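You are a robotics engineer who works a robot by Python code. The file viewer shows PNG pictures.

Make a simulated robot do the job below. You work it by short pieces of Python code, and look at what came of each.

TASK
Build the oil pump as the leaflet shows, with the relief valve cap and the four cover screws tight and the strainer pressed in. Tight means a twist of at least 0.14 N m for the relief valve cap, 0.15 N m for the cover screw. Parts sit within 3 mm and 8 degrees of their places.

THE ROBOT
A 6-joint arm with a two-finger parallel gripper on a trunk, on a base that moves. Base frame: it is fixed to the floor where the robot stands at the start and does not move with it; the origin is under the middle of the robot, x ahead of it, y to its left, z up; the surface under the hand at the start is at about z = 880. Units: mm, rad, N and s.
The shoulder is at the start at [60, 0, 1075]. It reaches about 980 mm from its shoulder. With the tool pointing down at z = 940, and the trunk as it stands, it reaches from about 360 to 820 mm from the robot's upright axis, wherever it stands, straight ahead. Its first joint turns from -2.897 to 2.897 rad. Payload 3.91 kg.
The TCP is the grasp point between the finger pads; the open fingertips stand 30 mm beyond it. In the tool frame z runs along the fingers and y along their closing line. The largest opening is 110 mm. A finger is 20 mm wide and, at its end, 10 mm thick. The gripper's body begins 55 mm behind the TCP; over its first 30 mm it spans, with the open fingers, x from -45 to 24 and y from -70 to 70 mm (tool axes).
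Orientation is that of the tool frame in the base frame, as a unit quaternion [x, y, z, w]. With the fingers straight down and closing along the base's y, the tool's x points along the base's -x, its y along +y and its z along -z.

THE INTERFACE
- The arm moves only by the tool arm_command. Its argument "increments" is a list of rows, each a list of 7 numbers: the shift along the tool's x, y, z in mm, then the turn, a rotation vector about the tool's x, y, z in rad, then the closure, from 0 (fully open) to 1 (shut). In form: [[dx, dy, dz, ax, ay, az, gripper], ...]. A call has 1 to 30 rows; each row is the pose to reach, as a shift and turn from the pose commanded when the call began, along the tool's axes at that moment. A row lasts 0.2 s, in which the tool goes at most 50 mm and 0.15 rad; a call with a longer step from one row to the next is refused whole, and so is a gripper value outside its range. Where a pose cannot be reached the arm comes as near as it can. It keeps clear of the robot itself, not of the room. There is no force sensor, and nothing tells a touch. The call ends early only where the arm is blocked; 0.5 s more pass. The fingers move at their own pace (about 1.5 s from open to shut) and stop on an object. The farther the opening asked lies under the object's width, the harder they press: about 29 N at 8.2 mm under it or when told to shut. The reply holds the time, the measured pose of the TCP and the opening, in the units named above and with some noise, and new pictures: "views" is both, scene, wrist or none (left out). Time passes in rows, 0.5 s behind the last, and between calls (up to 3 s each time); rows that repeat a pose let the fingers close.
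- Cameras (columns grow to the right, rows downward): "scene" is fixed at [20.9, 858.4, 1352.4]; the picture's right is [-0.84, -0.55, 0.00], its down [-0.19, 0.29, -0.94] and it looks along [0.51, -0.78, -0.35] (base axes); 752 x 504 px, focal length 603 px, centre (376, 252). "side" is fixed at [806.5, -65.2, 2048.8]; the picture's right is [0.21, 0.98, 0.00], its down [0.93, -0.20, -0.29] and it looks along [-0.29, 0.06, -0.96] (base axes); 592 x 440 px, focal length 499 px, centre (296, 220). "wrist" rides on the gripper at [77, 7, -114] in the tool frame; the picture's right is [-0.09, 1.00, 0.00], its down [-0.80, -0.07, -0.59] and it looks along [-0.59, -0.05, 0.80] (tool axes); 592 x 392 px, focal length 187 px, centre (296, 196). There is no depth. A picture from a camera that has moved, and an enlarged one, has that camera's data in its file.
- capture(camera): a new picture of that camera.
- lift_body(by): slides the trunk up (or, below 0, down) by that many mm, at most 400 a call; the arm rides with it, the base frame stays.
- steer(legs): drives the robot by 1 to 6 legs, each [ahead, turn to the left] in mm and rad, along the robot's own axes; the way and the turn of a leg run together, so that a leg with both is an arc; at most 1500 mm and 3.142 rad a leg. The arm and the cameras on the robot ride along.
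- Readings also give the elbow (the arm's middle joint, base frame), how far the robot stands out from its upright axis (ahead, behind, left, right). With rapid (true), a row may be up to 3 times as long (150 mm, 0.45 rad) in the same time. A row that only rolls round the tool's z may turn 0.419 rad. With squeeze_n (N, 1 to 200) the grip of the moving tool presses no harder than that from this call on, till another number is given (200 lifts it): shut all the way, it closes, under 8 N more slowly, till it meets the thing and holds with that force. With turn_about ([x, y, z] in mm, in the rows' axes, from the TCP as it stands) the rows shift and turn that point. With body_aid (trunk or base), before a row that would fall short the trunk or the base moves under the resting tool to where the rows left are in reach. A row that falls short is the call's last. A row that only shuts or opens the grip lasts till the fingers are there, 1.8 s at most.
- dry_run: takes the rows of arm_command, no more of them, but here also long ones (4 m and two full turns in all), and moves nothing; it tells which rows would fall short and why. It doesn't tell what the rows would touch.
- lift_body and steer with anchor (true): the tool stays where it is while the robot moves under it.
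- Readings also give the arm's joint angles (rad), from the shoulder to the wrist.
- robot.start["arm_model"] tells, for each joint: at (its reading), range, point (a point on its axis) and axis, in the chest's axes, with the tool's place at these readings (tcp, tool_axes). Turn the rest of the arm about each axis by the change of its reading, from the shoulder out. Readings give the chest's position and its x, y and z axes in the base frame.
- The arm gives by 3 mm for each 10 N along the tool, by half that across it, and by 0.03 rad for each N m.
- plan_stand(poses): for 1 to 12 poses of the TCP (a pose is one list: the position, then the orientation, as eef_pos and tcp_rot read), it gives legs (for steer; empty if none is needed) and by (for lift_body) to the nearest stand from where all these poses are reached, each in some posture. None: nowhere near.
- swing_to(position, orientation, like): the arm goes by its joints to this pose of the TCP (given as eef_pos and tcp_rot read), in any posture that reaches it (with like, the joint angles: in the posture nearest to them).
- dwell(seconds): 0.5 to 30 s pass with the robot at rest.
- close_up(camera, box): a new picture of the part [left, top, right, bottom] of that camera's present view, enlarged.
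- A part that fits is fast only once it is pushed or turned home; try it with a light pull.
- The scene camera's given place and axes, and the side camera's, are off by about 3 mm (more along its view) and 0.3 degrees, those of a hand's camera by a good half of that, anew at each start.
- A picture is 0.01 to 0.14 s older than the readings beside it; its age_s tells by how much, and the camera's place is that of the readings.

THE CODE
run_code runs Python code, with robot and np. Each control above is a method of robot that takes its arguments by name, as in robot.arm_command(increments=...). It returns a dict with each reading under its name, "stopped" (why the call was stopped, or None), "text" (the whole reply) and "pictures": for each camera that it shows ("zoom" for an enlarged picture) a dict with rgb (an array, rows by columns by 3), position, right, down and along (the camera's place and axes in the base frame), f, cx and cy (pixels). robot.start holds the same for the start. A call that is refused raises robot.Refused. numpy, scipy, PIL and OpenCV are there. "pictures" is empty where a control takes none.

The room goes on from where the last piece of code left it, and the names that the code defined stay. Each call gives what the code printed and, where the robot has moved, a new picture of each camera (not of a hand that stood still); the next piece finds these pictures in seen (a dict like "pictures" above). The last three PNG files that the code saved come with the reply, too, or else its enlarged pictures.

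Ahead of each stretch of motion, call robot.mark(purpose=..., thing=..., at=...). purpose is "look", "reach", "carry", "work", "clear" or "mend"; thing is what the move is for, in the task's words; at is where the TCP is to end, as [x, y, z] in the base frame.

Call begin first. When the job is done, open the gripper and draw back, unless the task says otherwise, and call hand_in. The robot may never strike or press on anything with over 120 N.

Request:
begin()

```text
The code runs in /workdir/runs/start0.
t: 0.0
eef_pos: [417.7, -199.8, 1199.1]
tcp_rot: [0.0, 1.0, 0.0, 0.0]
finger_gap: 110.2
joint angles: [0.51, 0.017, 0.0, 1.847, 0.0, 1.279, -0.51]
elbow: [99.2, -22.7, 1473.7]
trunk travel left (down, up): [-500.0, 110.0]
robot x, y, heading: [-1.2, -3.5, -0.006]
stands out: [470.0, 260.0, 263.0, 270.0]
chest position: [-0.2, 0.4, 1075.4]
chest axes: [[1.0, 0.0, -0.0001], [0.0, 1.0, 0.0], [0.0001, 0.0, 1.0]]
at 0 s; pictures: scene, wrist, side
```

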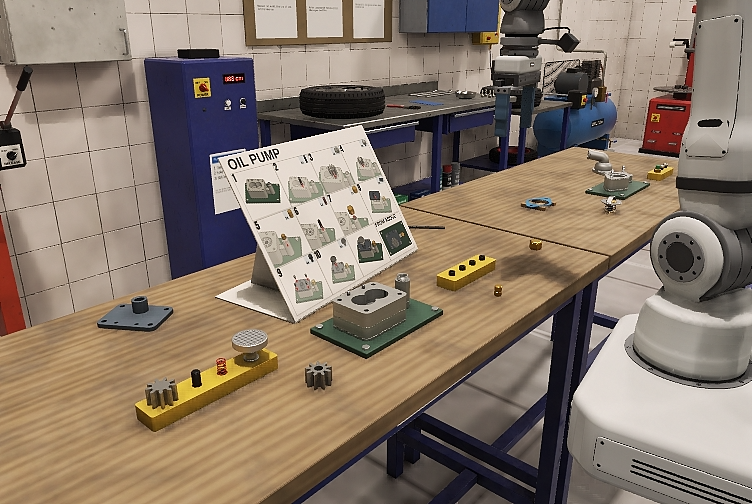

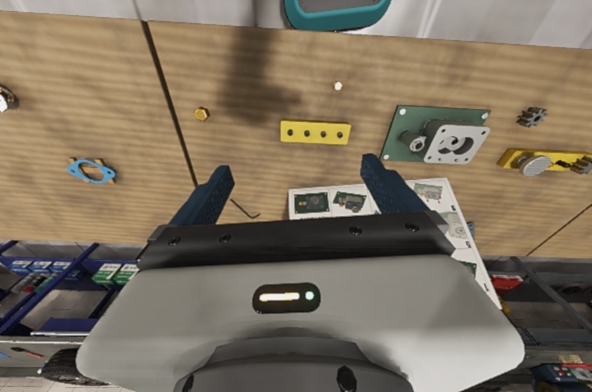

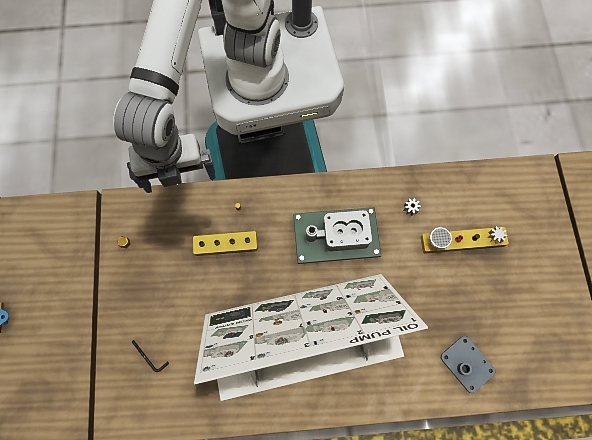

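```python
print(robot.start.keys())
print(robot.start['arm_model'])
from PIL import Image
def cu(cam, box, name=None):
    r = robot.close_up(camera=cam, box=box)
    p = r['pictures']['zoom']
    if name: Image.fromarray(p['rgb']).save(name)
    return p
p=cu('scene',[215,115,425,325],'a.png'); print(p['rgb'].shape, {k:v for k,v in p.items() if k!='rgb'})
p=cu('side',[190,265,435,405],'b.png'); print(p['rgb'].shape)
```

```text
dict_keys(['stopped', 'text', 't', 'eef_pos', 'tcp_rot', 'finger_gap', 'joint angles', 'elbow', 'trunk travel left (down, up)', 'robot x, y, heading', 'stands out', 'chest position', 'chest axes', 'pictures', 'arm_model'])
{'at': [0.51033, 0.01658, 0.0, 1.84586, 0.0, 1.27915, -0.51051], 'range': [[-2.86234, 2.86234], [-1.46608, 2.05949], [0.0, 0.0], [0.03491, 2.56563], [-2.86234, 2.86234], [-2.00713, 2.00713], [-3.00197, 3.00197]], 'point': [[59.9, 0.0, -159.8], [59.9, 0.0, 0.2], [61.7, -1.0, 120.1], [98.7, -21.7, 399.5], [207.1, -82.4, 401.6], [417.4, -200.1, 329.3], [417.4, -200.1, 259.3]], 'axis': [[0.0001, 0.0, -1.0], [0.4885, 0.8726, 0.0], [0.0, 0.0, 0.0], [0.4885, 0.8726, 0.0], [0.8357, -0.4679, -0.2874], [0.4885, 0.8726, 0.0], [0.0001, 0.0, -1.0]], 'slides': [False, False, False, False, False, False, False], 'tcp': [417.4, -200.1, 124.3], 'tool_axes': [[-1.0, -0.0001, -0.0001], [-0.0001, 1.0, 0.0], [0.0001, 0.0, -1.0]]}
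(504, 752, 3) {'position': array([  20.9,  858.4, 1352.4]), 'right': array([-0.8364, -0.5481,  0.    ]), 'down': array([-0.1917,  0.2926, -0.9368]), 'along': array([ 0.5135, -0.7836, -0.3498]), 'f': 1447.1, 'cx': 510.4, 'cy': 328.8, 'age_s': 0.015}
(440, 592, 3)
at 0 s; pictures: a.png, b.png
```

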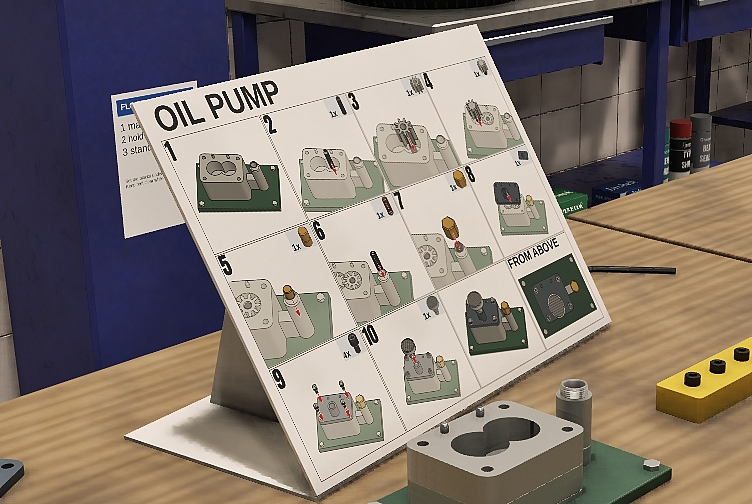

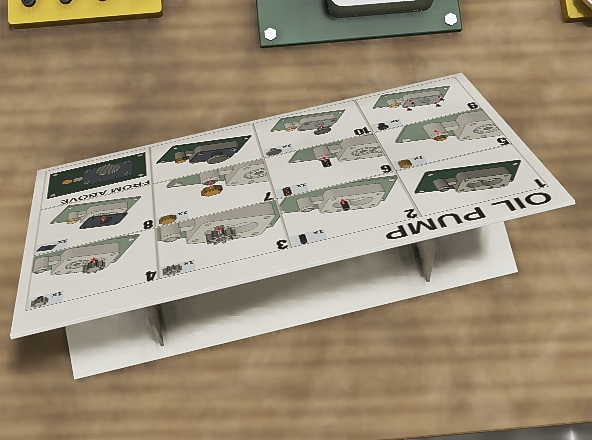

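```python
p=cu('scene',[225,145,335,215],'a.png')
p=cu('scene',[300,130,410,200],'b.png')
p=cu('scene',[245,195,355,265],'c.png')
```

```text
at 0 s; pictures: a.png, b.png, c.png
```

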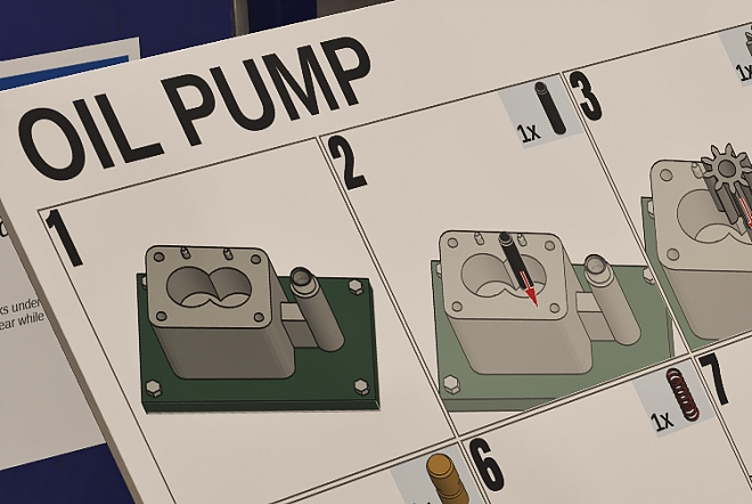

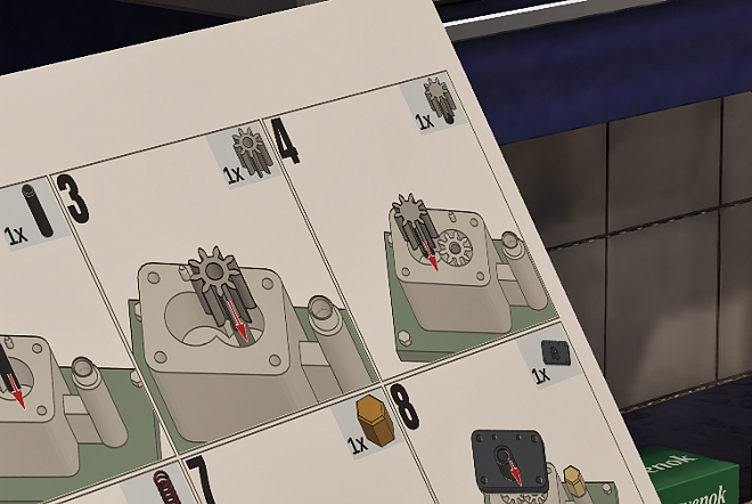

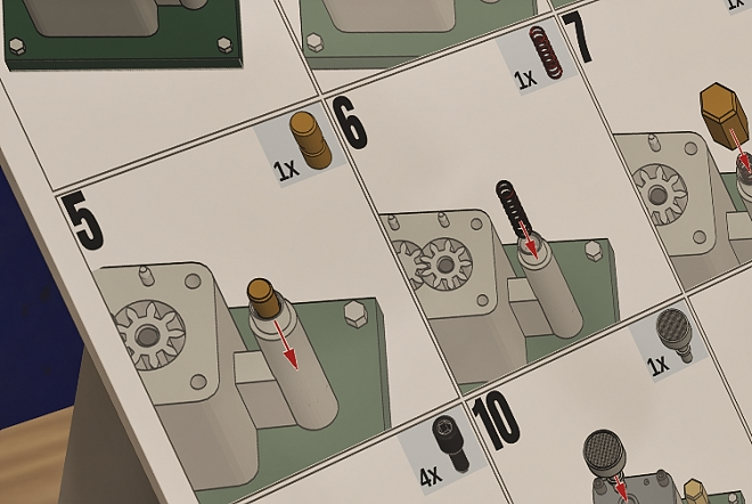

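```python
p=cu('scene',[315,175,425,245],'a.png')
p=cu('scene',[270,245,380,315],'b.png')
p=cu('scene',[325,215,435,285],'c.png')
```

```text
at 0 s; pictures: a.png, b.png, c.png
```

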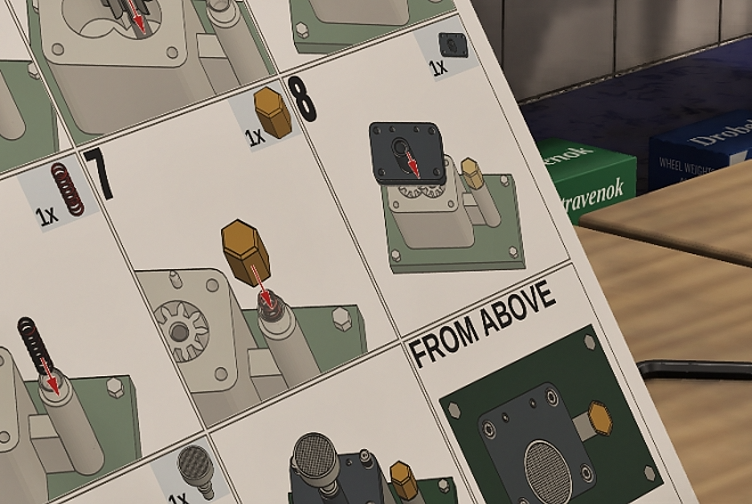

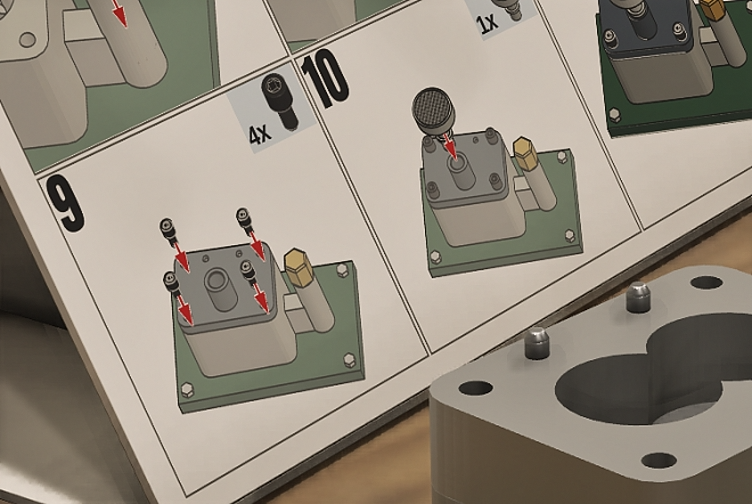

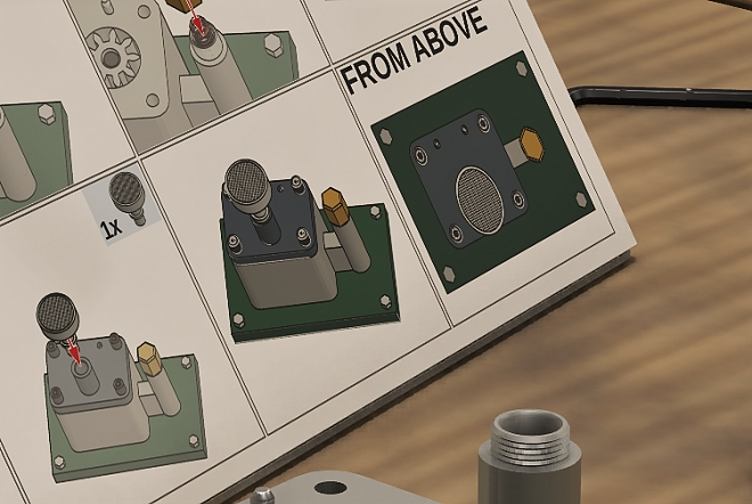

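```python
p=cu('scene',[125,315,290,440],'a.png')
p=cu('scene',[300,262,450,366],'b.png')
p=cu('scene',[425,225,555,310],'c.png')
```

```text
at 0 s; pictures: a.png, b.png, c.png
```

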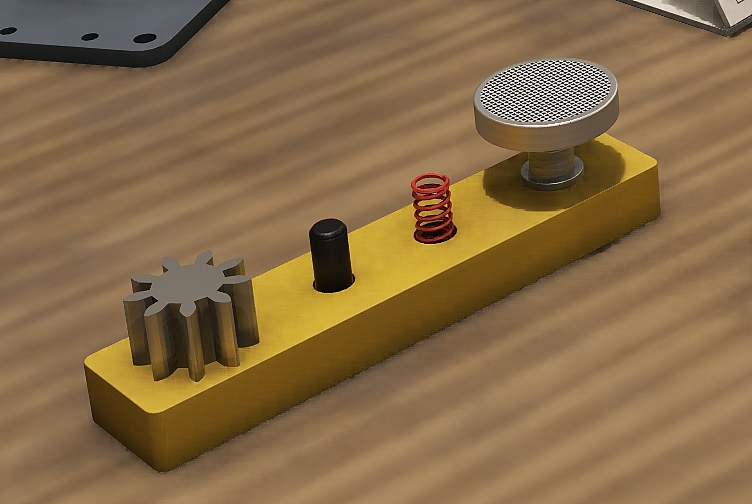

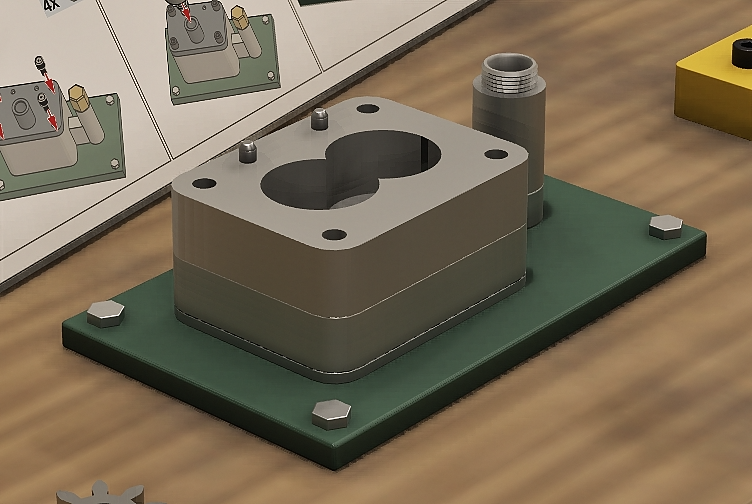

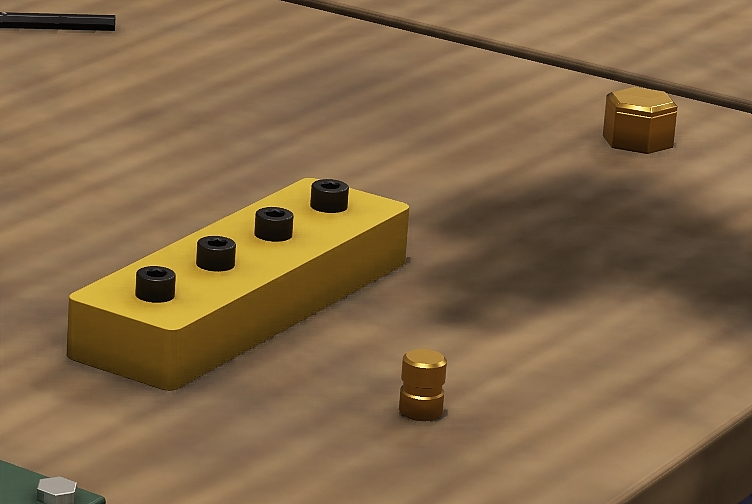

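```python
p=cu('side',[395,185,520,275],'a.png')
p=cu('side',[285,195,390,273],'b.png')
p=cu('side',[105,180,270,290],'c.png')
```

```text
at 0 s; pictures: a.png, b.png, c.png
```

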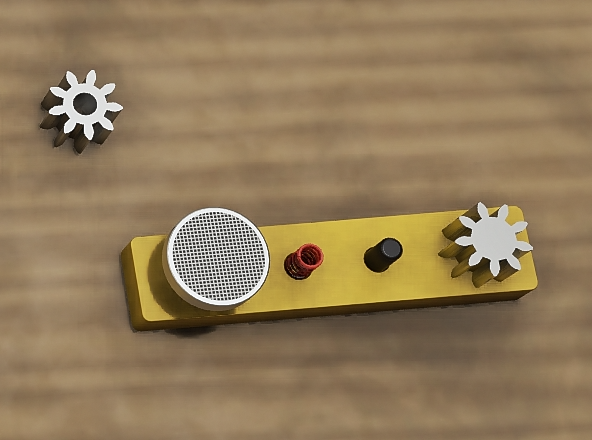

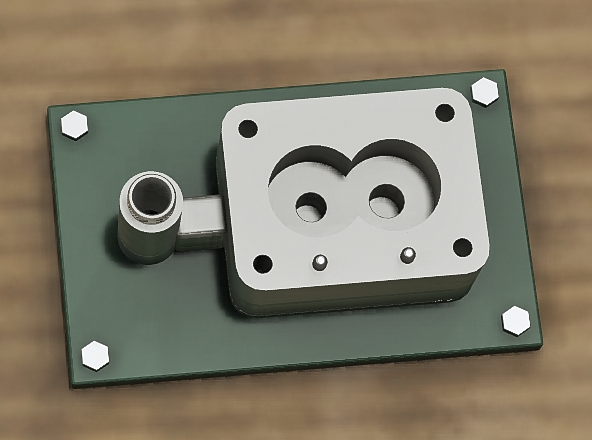

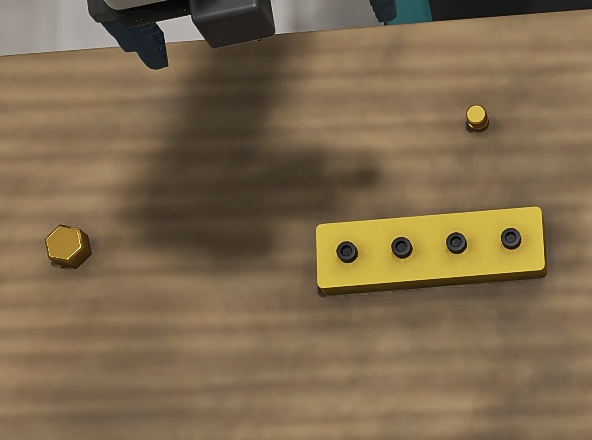

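```python
p=cu('side',[420,325,520,400],'a.png')
p=cu('scene',[85,275,185,345],'b.png')
p=cu('side',[105,320,205,395],'c.png')
```

```text
at 0 s; pictures: a.png, b.png, c.png
```

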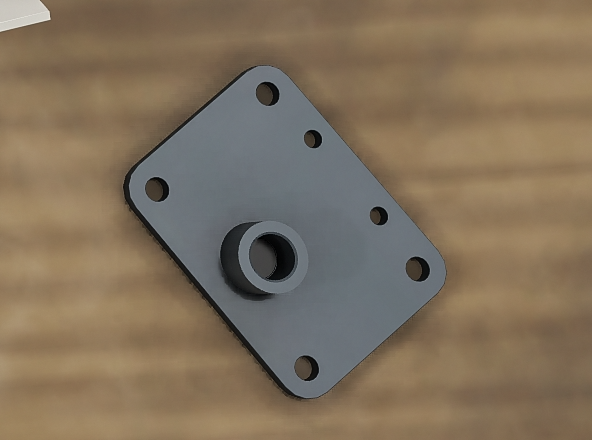

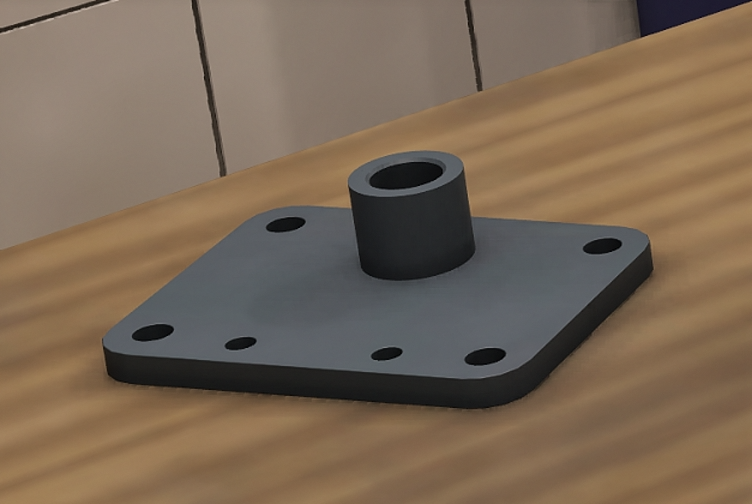

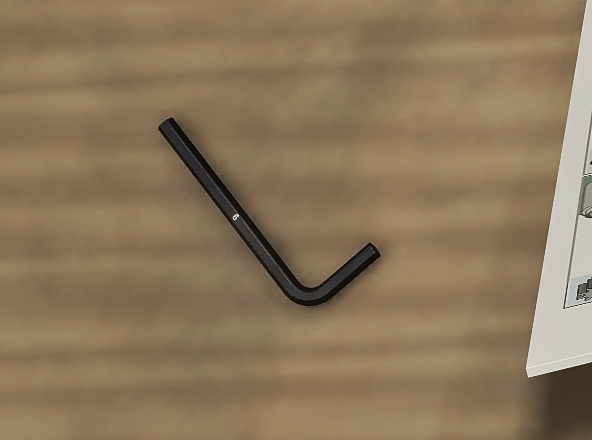

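```python
import cv2, pickle
from scipy.spatial.transform import Rotation as Rot
from scipy.optimize import least_squares
np.set_printoptions(precision=2, suppress=True, linewidth=160)
SZ={'scene':(752,504),'side':(592,440),'wrist':(592,392)}
def zoom(cam, c, k=6.0, name=None, n=1):
    W,H=SZ[cam]; w=W/k; h=H/k
    l=min(max(c[0]-w/2,0),W-w); t=min(max(c[1]-h/2,0),H-h)
    box=[float(l),float(t),float(l+w),float(t+h)]
    ims=[]
    for i in range(n):
        r=robot.close_up(camera=cam, box=box); p=r['pictures']['zoom']; ims.append(p['rgb'].astype(float))
    p=dict(p); p['rgb']=np.clip(np.mean(ims,0)+.5,0,255).astype(np.uint8); p['cam']=cam
    p['read']={k:v for k,v in r.items() if k not in('pictures','text')}
    if name: Image.fromarray(p['rgb']).save(name)
    return p
def proj0(p,X):
    d=np.asarray(X,float)-p['position']
    z=d@p['along']
    return np.stack([p['cx']+p['f']*(d@p['right'])/z, p['cy']+p['f']*(d@p['down'])/z],-1)
def ray0(p,uv):
    d=p['along']+p['right']*(uv[0]-p['cx'])/p['f']+p['down']*(uv[1]-p['cy'])/p['f']
    return np.array(p['position'],float), d/np.linalg.norm(d)
def onz0(p,uv,z):
    o,d=ray0(p,uv); return o+d*(z-o[2])/d[2]
def tri(rays):
    A=np.zeros((3,3)); b=np.zeros(3)
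    for o,d in rays:
        M=np.eye(3)-np.outer(d,d); A+=M; b+=M@o
    X=np.linalg.solve(A,b)
    return X,[float(np.linalg.norm(np.cross(X-o,d))) for o,d in rays]
S0=robot.start['pictures']
for k in S0: print(k,{a:b for a,b in S0[k].items() if a!='rgb'})
g=zoom('scene',(517,85),4,'a.png'); print({a:b for a,b in g.items() if a!='rgb'})
ps=zoom('scene',(372,305),6,'b.png'); pt=zoom('side',(338,235),6,'c.png')
print(ps['f'],ps['cx'],ps['cy'],pt['f'],pt['cx'],pt['cy'])
print(robot.close_up(camera='side',box=[0,0,100,74])['text'])
```

```text
scene {'position': array([  20.9,  858.4, 1352.4]), 'right': array([-0.84, -0.55,  0.  ]), 'down': array([-0.19,  0.29, -0.94]), 'along': array([ 0.51, -0.78, -0.35]), 'f': 603.0, 'cx': 376.0, 'cy': 252.0, 'age_s': 0.015}
wrist {'position': array([ 340.4, -193.2, 1314. ]), 'right': array([ 0.09,  1.  , -0.  ]), 'down': array([ 0.8 , -0.07,  0.6 ]), 'along': array([ 0.59, -0.05, -0.8 ]), 'f': 186.9, 'cx': 296.0, 'cy': 196.0, 'age_s': 0.025}
side {'position': array([ 806.5,  -65.2, 2048.8]), 'right': array([0.21, 0.98, 0.  ]), 'down': array([ 0.93, -0.2 , -0.29]), 'along': array([-0.29,  0.06, -0.96]), 'f': 498.9, 'cx': 296.0, 'cy': 220.0, 'age_s': 0.023}
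{'position': array([  20.9,  858.4, 1352.4]), 'right': array([-0.84, -0.55,  0.  ]), 'down': array([-0.19,  0.29, -0.94]), 'along': array([ 0.51, -0.78, -0.35]), 'f': 2411.9, 'cx': -188.0, 'cy': 920.0, 'age_s': 0.015, 'cam': 'scene', 'read': {'stopped': None, '4.00 times; it has an f, cx and cy of its own': ''}}
3615.9 400.0 -65.8 2990.9 44.2 130.1
5.92 times; it has an f, cx and cy of its own
at 0 s; pictures: a.png, b.png, c.png
```

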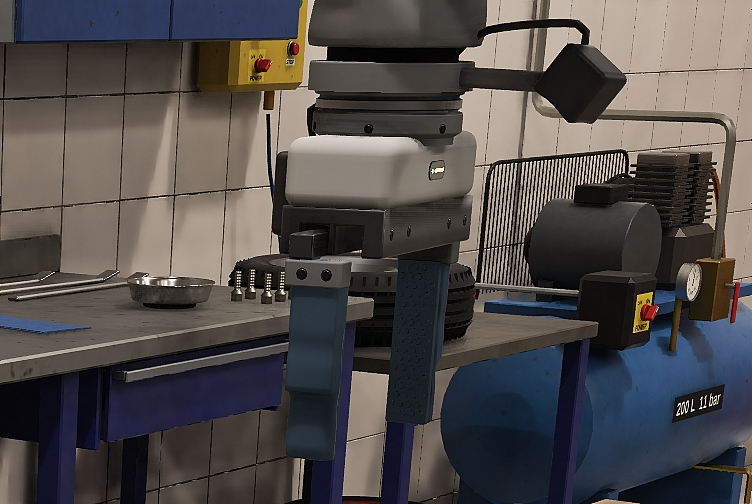

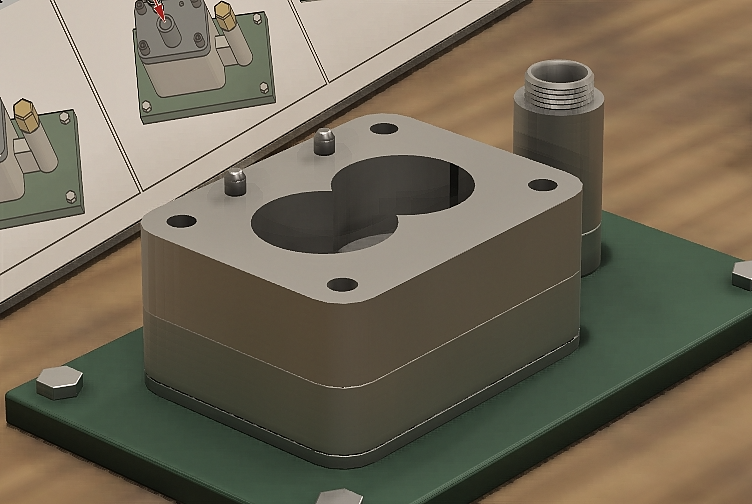

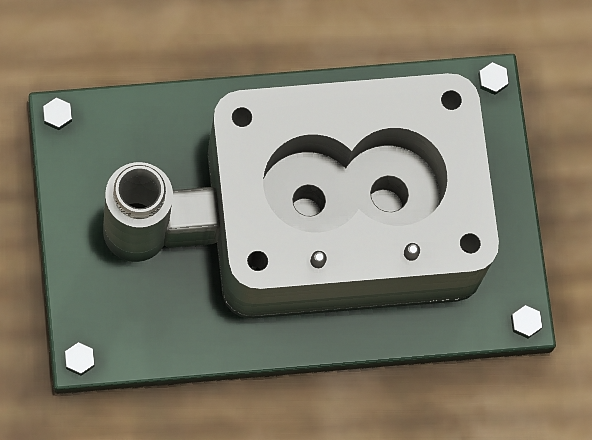

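```python
np.set_printoptions(precision=4, suppress=True, linewidth=160)
for i in range(6):
    r=robot.capture(camera='wrist'); p=r['pictures']['wrist']
    print(p['position'],p['along'],p['right'])
print(r.keys(), r['text'])
np.set_printoptions(precision=2, suppress=True, linewidth=160)
w1=zoom('wrist',(215,195),6,'a.png'); w2=zoom('wrist',(380,185),6,'b.png'); w3=zoom('wrist',(437,135),5,'c.png')
```

```text
[ 340.4 -193.2 1314. ] [ 0.5929 -0.0532 -0.8036] [ 0.0891  0.996  -0.0001]
[ 340.4 -193.2 1314. ] [ 0.5929 -0.0532 -0.8036] [ 0.0891  0.996  -0.0001]
[ 340.4 -193.2 1314. ] [ 0.5929 -0.0532 -0.8036] [ 0.0891  0.996  -0.0001]
[ 340.4 -193.2 1314. ] [ 0.5929 -0.0532 -0.8036] [ 0.0891  0.996  -0.0001]
[ 340.4 -193.2 1314. ] [ 0.5929 -0.0532 -0.8036] [ 0.0891  0.996  -0.0001]
[ 340.4 -193.2 1314. ] [ 0.5929 -0.0532 -0.8036] [ 0.0891  0.996  -0.0001]
dict_keys(['stopped', 'text', 'taken', 'pictures']) taken
at 0 s; pictures: a.png, b.png, c.png
```

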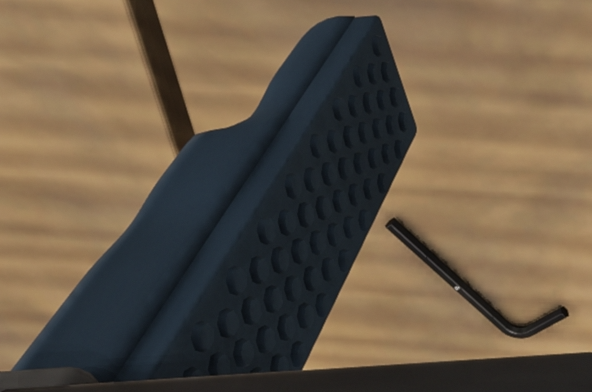

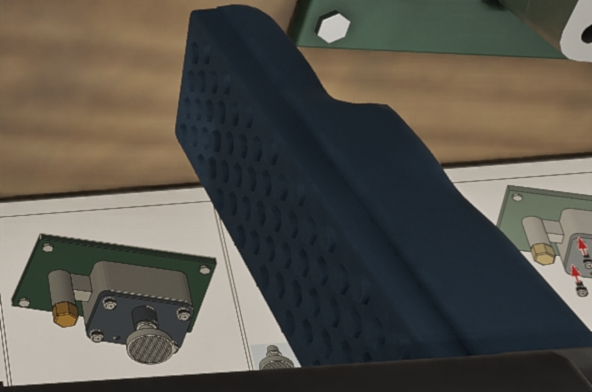

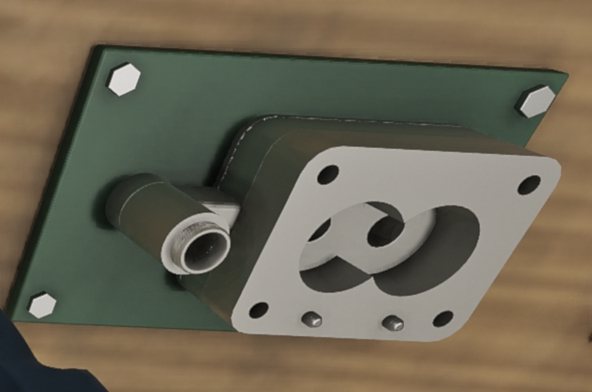

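```python
Z={}
for nm,cam,c in [('pump','scene',(372,305)),('pump','side',(338,235)),('pump','wrist',(437,135)),
                 ('rackA','scene',(185,380)),('rackB','scene',(250,355)),('rack','side',(465,238)),('rack','wrist',(543,160)),
                 ('idler','scene',(318,375)),('idler','side',(413,206)),('idler','wrist',(532,117)),
                 ('scr','scene',(485,270)),('scr','side',(225,228)),('scr','wrist',(315,112)),
                 ('cap','scene',(535,245)),('cap','side',(124,242)),('cap','wrist',(202,114)),
                 ('cover','scene',(135,312)),('cover','side',(468,363)),
                 ('key','side',(150,356)),('key','scene',(430,228)),('key','wrist',(245,208))]:
    Z[nm,cam]=zoom(cam,c,6 if (nm,cam)!=('pump','wrist') else 5,n=2)
def sheet(ps,name,cols=2):
    ims=[p['rgb'] if isinstance(p,dict) else p for p in ps]
    W=max(i.shape[1] for i in ims); H=max(i.shape[0] for i in ims)
    rows=(len(ims)+cols-1)//cols
    o=np.zeros((rows*H,cols*W,3),np.uint8)
    for k,i in enumerate(ims): o[(k//cols)*H:(k//cols)*H+i.shape[0],(k%cols)*W:(k%cols)*W+i.shape[1]]=i
    Image.fromarray(o).save(name)
a,b,c=Z['pump','scene'],Z['pump','side'],Z['pump','wrist']
for nm,ua,ub,uc in [('far-left',(181,221),(470,243),(443,319)),('near-left',(342,285),(451,100),(529,185)),('near-right',(542,185),(242,117),(329,174)),('far-right',(384,128),(257,261),(258,310)),('tower',(559,71),(139,188),(205,251))]:
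    print(nm,tri([ray0(a,ua),ray0(b,ub)]),tri([ray0(a,ua),ray0(b,ub),ray0(c,uc)]))
sheet([Z['rackA','scene'],Z['rackB','scene'],Z['rack','side'],Z['rack','wrist']],'a.png')
sheet([Z['idler','scene'],Z['idler','side'],Z['idler','wrist'],Z['cap','wrist']],'b.png')
sheet([Z['scr','scene'],Z['scr','side'],Z['scr','wrist'],Z['cap','side']],'c.png')
```

```text
far-left (array([552.17, 156.28, 942.51]), [0.9912983919569548, 0.9912983919568676]) (array([551.15, 157.07, 942.53]), [0.8651928490003954, 1.7669394344239127, 1.5075827972942872])
near-left (array([494.93, 163.87, 941.96]), [0.8748259233827848, 0.8748259233827109]) (array([493.92, 164.77, 942.3 ]), [0.6496044767505963, 1.7931658933314454, 1.5485819718067226])
near-right (array([484.08,  82.83, 941.98]), [1.1668087955958206, 1.1668087955958073]) (array([482.81,  84.05, 942.34]), [0.8952305278935849, 2.3462921389482365, 2.0402170678294107])
far-right (array([541.36,  74.86, 942.39]), [1.3328688313412085, 1.3328688313413204]) (array([540.12,  75.91, 942.38]), [1.1851306675220812, 2.2851686635009445, 1.9266195115206945])
tower (array([506.79,  36.27, 954.29]), [1.2216683526342087, 1.2216683526341638]) (array([505.52,  37.43, 954.36]), [1.053483627195542, 2.301069892061349, 2.024946980736374])
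at 0 s; pictures: a.png, b.png, c.png
```

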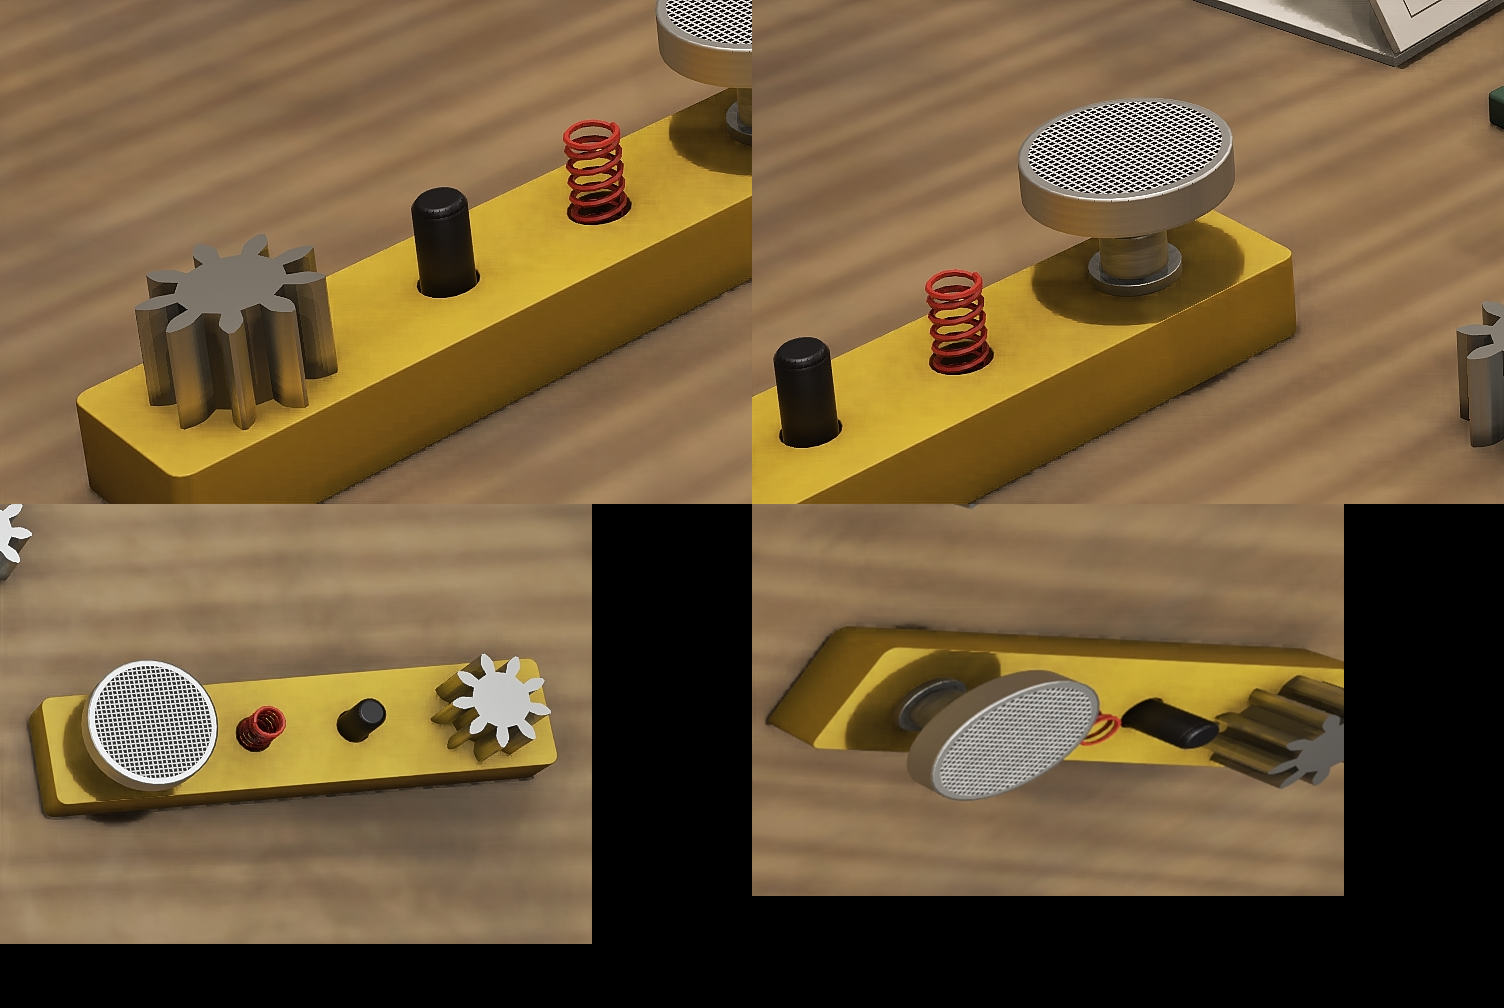

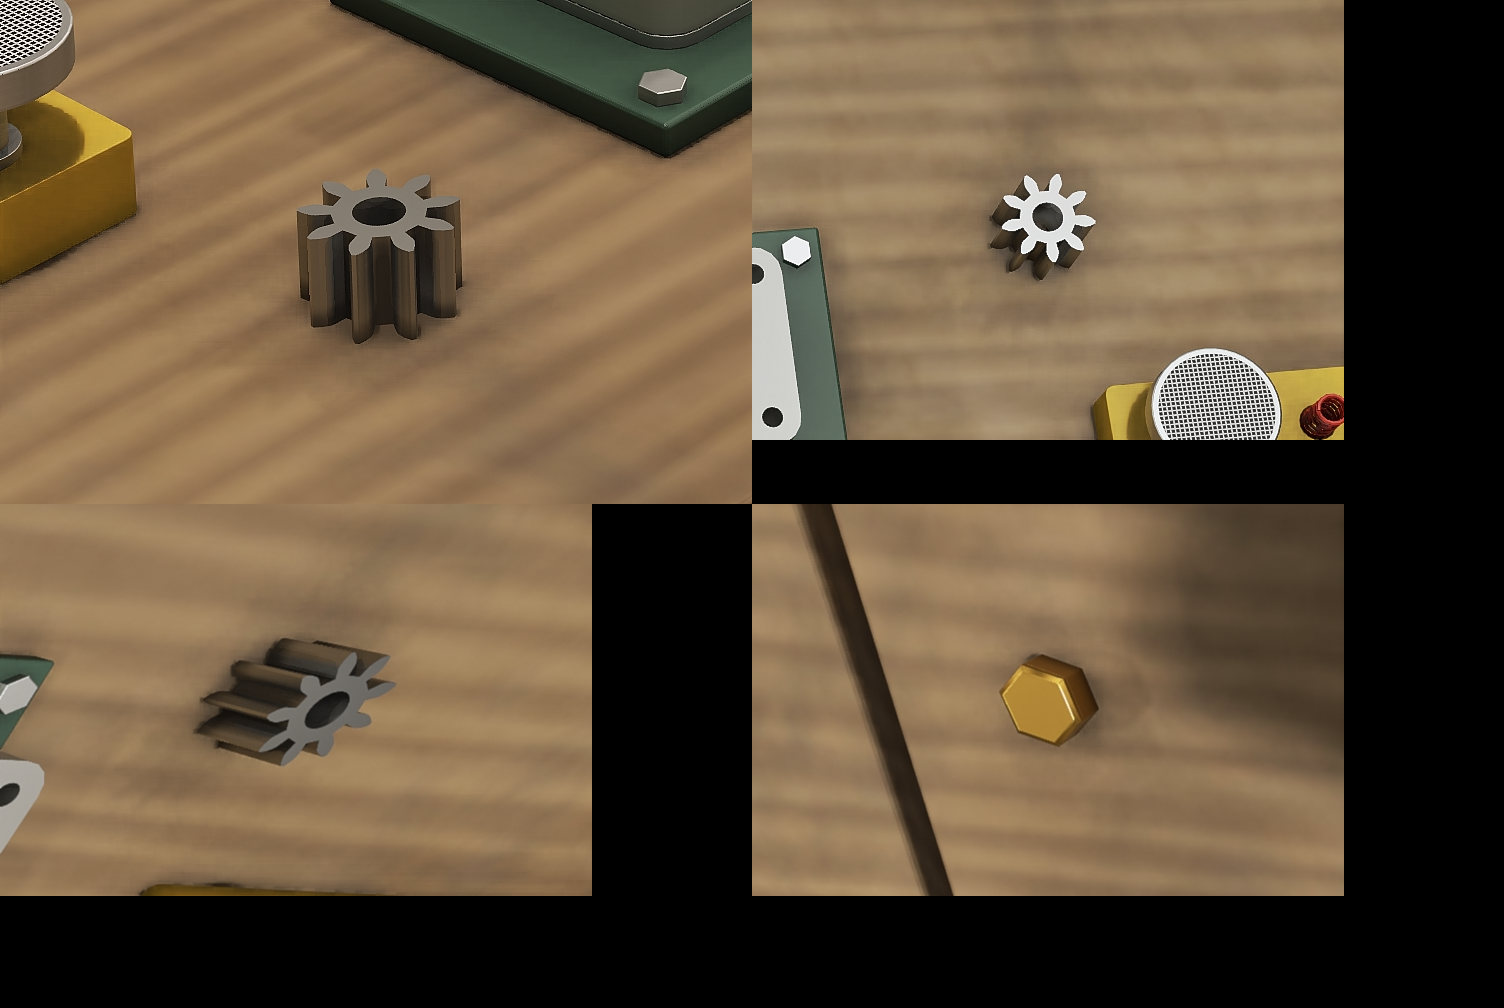

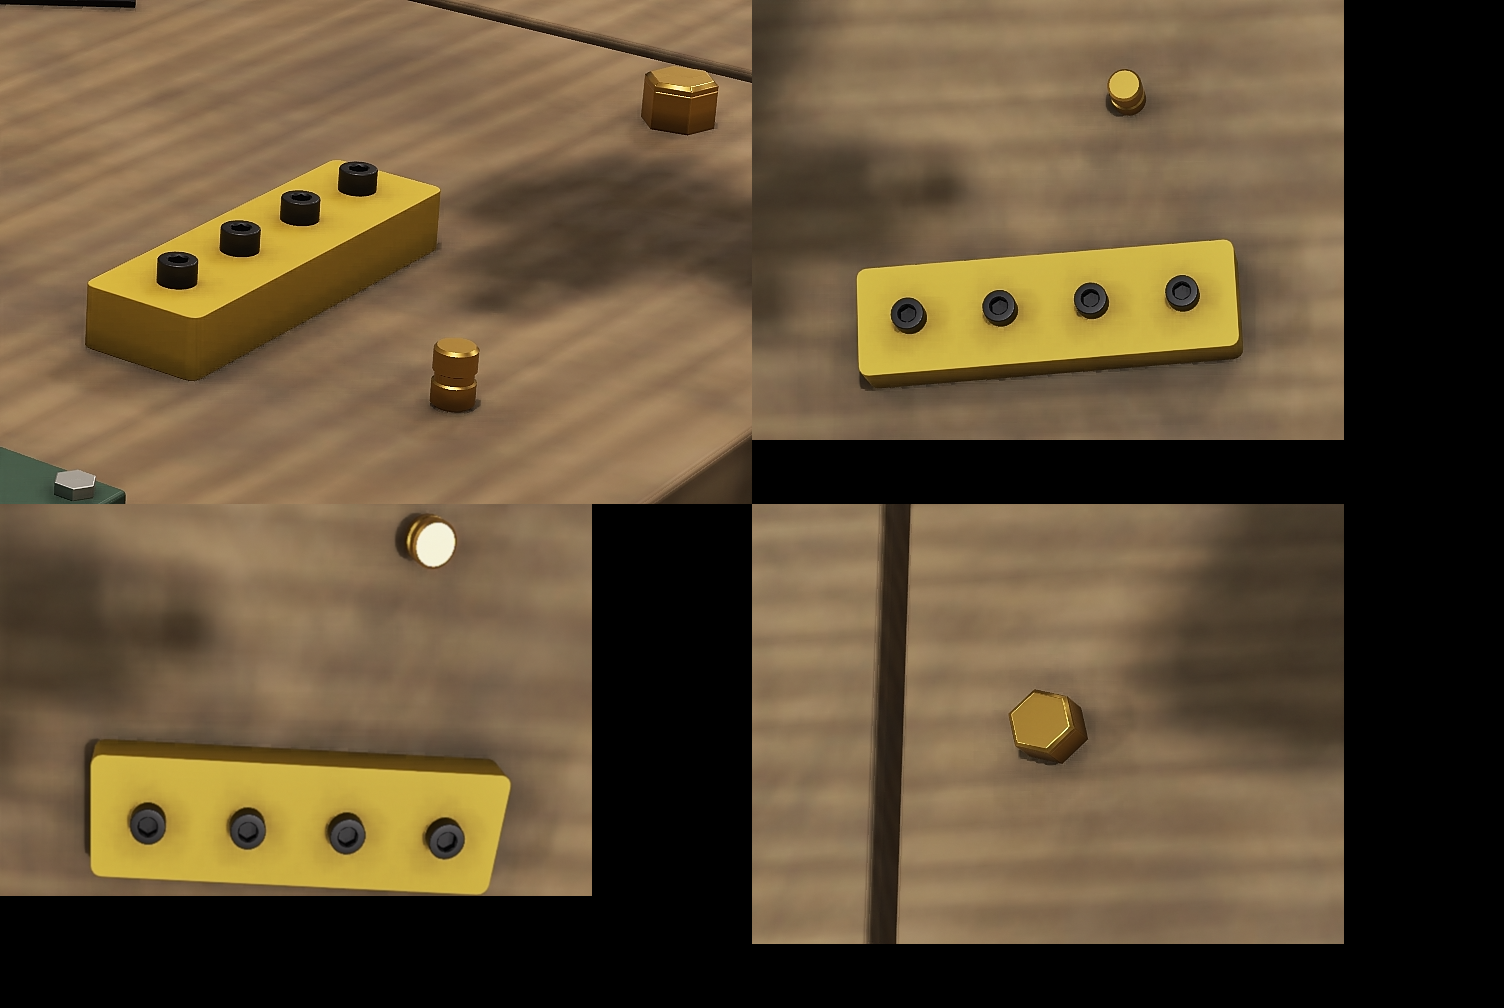

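```python
from scipy.ndimage import map_coordinates, gaussian_filter, gaussian_filter1d
CAL={'scene':np.zeros(6),'side':np.zeros(6),'wrist':np.zeros(6)}   # corrections in the camera's own axes: shift, rotvec
def camRT(p,cal=None,extra=None):
    R=np.stack([p['right'],p['down'],p['along']],1).astype(float)
    U,_,Vt=np.linalg.svd(R); R=U@Vt
    o=np.array(p['position'],float)
    c=CAL[p['cam']] if cal is None else cal
    o=o+R@c[:3]; R=R@Rot.from_rotvec(c[3:]).as_matrix()
    e=p.get('extra') if extra is None else extra
    if e is not None:
        o=o+e[:3]; R=Rot.from_rotvec(e[3:]).as_matrix()@R
    return R,o
OFF=0.5  # pixel index = continuous coordinate - 0.5
def proj(p,X,cal=None,extra=None):
    R,o=camRT(p,cal,extra); d=(np.asarray(X,float)-o)@R
    return np.stack([p['cx']-OFF+p['f']*d[...,0]/d[...,2], p['cy']-OFF+p['f']*d[...,1]/d[...,2]],-1)
def ray(p,uv):
    R,o=camRT(p); d=R@np.array([(uv[0]+OFF-p['cx'])/p['f'],(uv[1]+OFF-p['cy'])/p['f'],1.]); return o,d/np.linalg.norm(d)
def onz(p,uv,z):
    o,d=ray(p,uv); return o+d*(z-o[2])/d[2]
def samp(p,uv):
    im=p['rgb'].astype(float)
    return np.stack([map_coordinates(im[...,k],[uv[...,1],uv[...,0]],order=1,mode='nearest') for k in range(3)],-1)
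def ortho(p,c,half=30,res=0.1):
    # view from above: image up = +x, image left = +y
    n=int(2*half/res); t=(np.arange(n)-(n-1)/2)*res
    X=np.zeros((n,n,3)); X[...,0]=c[0]-t[:,None]; X[...,1]=c[1]-t[None,:]; X[...,2]=c[2]
    return samp(p,proj(p,X)).astype(np.uint8)
def fitc(p,c,r,w=1.2,pol=0,arcs=None,fixr=False,it=3,draw=None):
    c=np.array(c,float)
    th=np.radians(np.arange(0,360,4.)) if arcs is None else np.radians(np.concatenate([np.arange(a,b,3.) for a,b in arcs]))
    for k in range(it):
        ww=w if k==0 else max(w*0.5,0.45)
        s=np.arange(-ww-0.3,ww+0.3,0.03)
        X=c+np.stack([np.cos(th)[:,None]*(r+s),np.sin(th)[:,None]*(r+s),0*th[:,None]*s],-1)
        v=samp(p,proj(p,X)); g=gaussian_filter1d(v,4,axis=1,order=1)
        m=np.linalg.norm(g,axis=-1) if pol==0 else pol*g.sum(-1)
        m[:,:10]=-1e9; m[:,-10:]=-1e9
        i=m.argmax(1); st=m.max(1); rr=r+s[i]
        P=c[:2]+np.stack([np.cos(th)*rr,np.sin(th)*rr],-1)
        wt=np.clip(st/np.percentile(st,70),0,1)
        f=lambda q:(np.linalg.norm(P-q[:2],axis=1)-(r if fixr else q[2]))*wt
        q=least_squares(f,[c[0],c[1],r],loss='cauchy',f_scale=0.08).x
        c[:2]=q[:2]; r=r if fixr else q[2]
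    res=np.median(np.abs(np.linalg.norm(P-c[:2],axis=1)-r))
    if draw is not None: dcirc(draw,p,c,r)
    return c,r,res
def dcirc(im,p,c,r,col=(255,0,0),step=10):
    th=np.radians(np.arange(0,360,step)); X=np.array(c)+r*np.stack([np.cos(th),np.sin(th),0*th],-1)
    for u in np.vstack([proj(p,X),proj(p,[c])]):
        x,y=int(round(u[0])),int(round(u[1]))
        if 0<=x<im.shape[1] and 0<=y<im.shape[0]: im[y,x]=col
OBS=[]  # (name, pic, uv)
def obs(nm,p,uv,z,r,pol=0,w=1.0,arcs=None,add=True,sig=0.5):
    p.setdefault('dr',p['rgb'].copy())
    c,r,res=fitc(p,onz(p,uv,z),r,w,pol,arcs,draw=p['dr']); u=proj(p,c)
    print(nm,p['cam'],c,'r %.2f res %.3f'%(r,res),'moved',u-np.array(uv))
    if add: OBS.append((nm,p,u,sig))
    return c,r
for nm,ua,ub,uc in [('hFL',(181,221),(470,243),(443,319)),('hNL',(342,285),(451,100),(529,185)),('hNR',(542,185),(242,117),(329,174)),('hFR',(384,128),(257,261),(258,310))]:
    for p,u in ((a,ua),(b,ub),(c,uc)): obs(nm,p,u,942.3,4,1)
for p,u in ((a,(559,71)),(b,(139,188)),(c,(205,251))): obs('tower',p,u,954.3,7.5,1)
for p,u in ((Z['idler','scene'],(379,211)),(Z['idler','side'],(295,217)),(Z['idler','wrist'],(327,206))): obs('idler',p,u,905,6.3,1)
sheet([a['dr'],b['dr'],c['dr'],Z['idler','wrist']['dr']],'a.png')
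print('pin',tri([ray(Z['rackA','scene'],(439,199)),ray(Z['rack','side'],(371,208))]))
print('spring',tri([ray(Z['rackA','scene'],(591,132)),ray(Z['rack','side'],(268,216))]))
print('drive',tri([ray(Z['rackA','scene'],(231,283)),ray(Z['rack','side'],(502,199))]))
print('strainer',tri([ray(Z['rackB','scene'],(374,147)),ray(Z['rack','side'],(152,220))]))
print('idler',tri([ray(Z['idler','scene'],(379,211)),ray(Z['idler','side'],(295,217))]))
print('plunger',tri([ray(Z['scr','scene'],(457,347)),ray(Z['scr','side'],(372,84))]))
for ua,ub in [((177,258),(430,290)),((240,226),(338,297)),((301,196),(247,305)),((358,167),(155,313))]:
    print('screw',tri([ray(Z['scr','scene'],ua),ray(Z['scr','side'],ub)]))
print('cap',tri([ray(Z['scr','scene'],(681,75)),ray(Z['cap','side'],(288,216))]))
sheet([Z['cover','scene'],Z['cover','side'],Z['key','scene'],Z['key','side']],'b.png')
```

```text
hFL scene [551.47 155.3  942.3 ] r 4.02 res 0.041 moved [ 0.09 -0.22]
hFL side [553.11 156.94 942.3 ] r 3.95 res 0.047 moved [-0.29 -0.09]
hFL wrist [549.87 157.93 942.3 ] r 3.84 res 0.052 moved [-0.46 -0.46]
hNL scene [493.92 163.61 942.3 ] r 4.02 res 0.041 moved [-0.05 -0.8 ]
hNL side [495.88 164.41 942.3 ] r 3.97 res 0.051 moved [-0.1  -0.32]
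hNL wrist [492.75 165.86 942.3 ] r 3.87 res 0.050 moved [-0.4  -0.26]
hNR scene [482.75  82.38 942.3 ] r 4.02 res 0.050 moved [ 0.31 -0.42]
hNR side [485.28  83.39 942.3 ] r 3.95 res 0.040 moved [-0.48 -0.32]
hNR wrist [481.5   85.13 942.3 ] r 3.85 res 0.039 moved [-1.35  0.45]
hFR scene [540.3   74.03 942.3 ] r 4.02 res 0.055 moved [-0.42  0.19]
hFR side [542.52  75.9  942.3 ] r 3.96 res 0.040 moved [ 0.26 -0.54]
hFR wrist [538.56  77.18 942.3 ] r 3.82 res 0.049 moved [ 0.22 -0.18]
tower scene [505.51  35.74 954.3 ] r 8.13 res 0.081 moved [0.08 0.47]
tower side [508.3   37.16 954.3 ] r 8.07 res 0.048 moved [0.39 0.42]
tower wrist [504.11  38.82 954.3 ] r 7.99 res 0.048 moved [0.06 0.28]
idler scene [490.16 289.07 905.  ] r 6.28 res 0.040 moved [-0.49 -0.15]
idler side [487.35 294.2  905.  ] r 6.16 res 0.049 moved [ 0.28 -0.48]
idler wrist [487.22 298.25 905.  ] r 6.17 res 0.037 moved [-0.39 -0.22]
pin (array([597.7 , 412.64, 927.54]), [0.5027238248168413, 0.5027238248169836])
spring (array([592.18, 373.12, 926.56]), [0.2969625870700684, 0.2969625870701116])
drive (array([605.32, 461.96, 930.13]), [0.9170797902098708, 0.9170797902098645])
strainer (array([586.37, 323.38, 940.24]), [0.9336252905593299, 0.9336252905593948])
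idler (array([487.76, 292.8 , 907.62]), [0.6334588478474109, 0.6334588478473727])
plunger (array([ 393.84, -121.12,  902.54]), [2.076345620195392, 2.0763456201954416])
screw (array([ 486.77, -113.8 ,  913.94]), [2.1474295218219215, 2.147429521822124])
screw (array([ 481.84, -149.56,  914.02]), [2.1877831405912382, 2.18778314059126])
screw (array([ 476.97, -185.17,  913.81]), [2.5978396605774323, 2.5978396605774194])
screw (array([ 472.36, -220.94,  913.66]), [2.6653606376193317, 2.6653606376193535])
cap (array([ 423.07, -404.8 ,  901.85]), [3.241277178585485, 3.2412771785853947])
at 0 s; pictures: a.png, b.png
```

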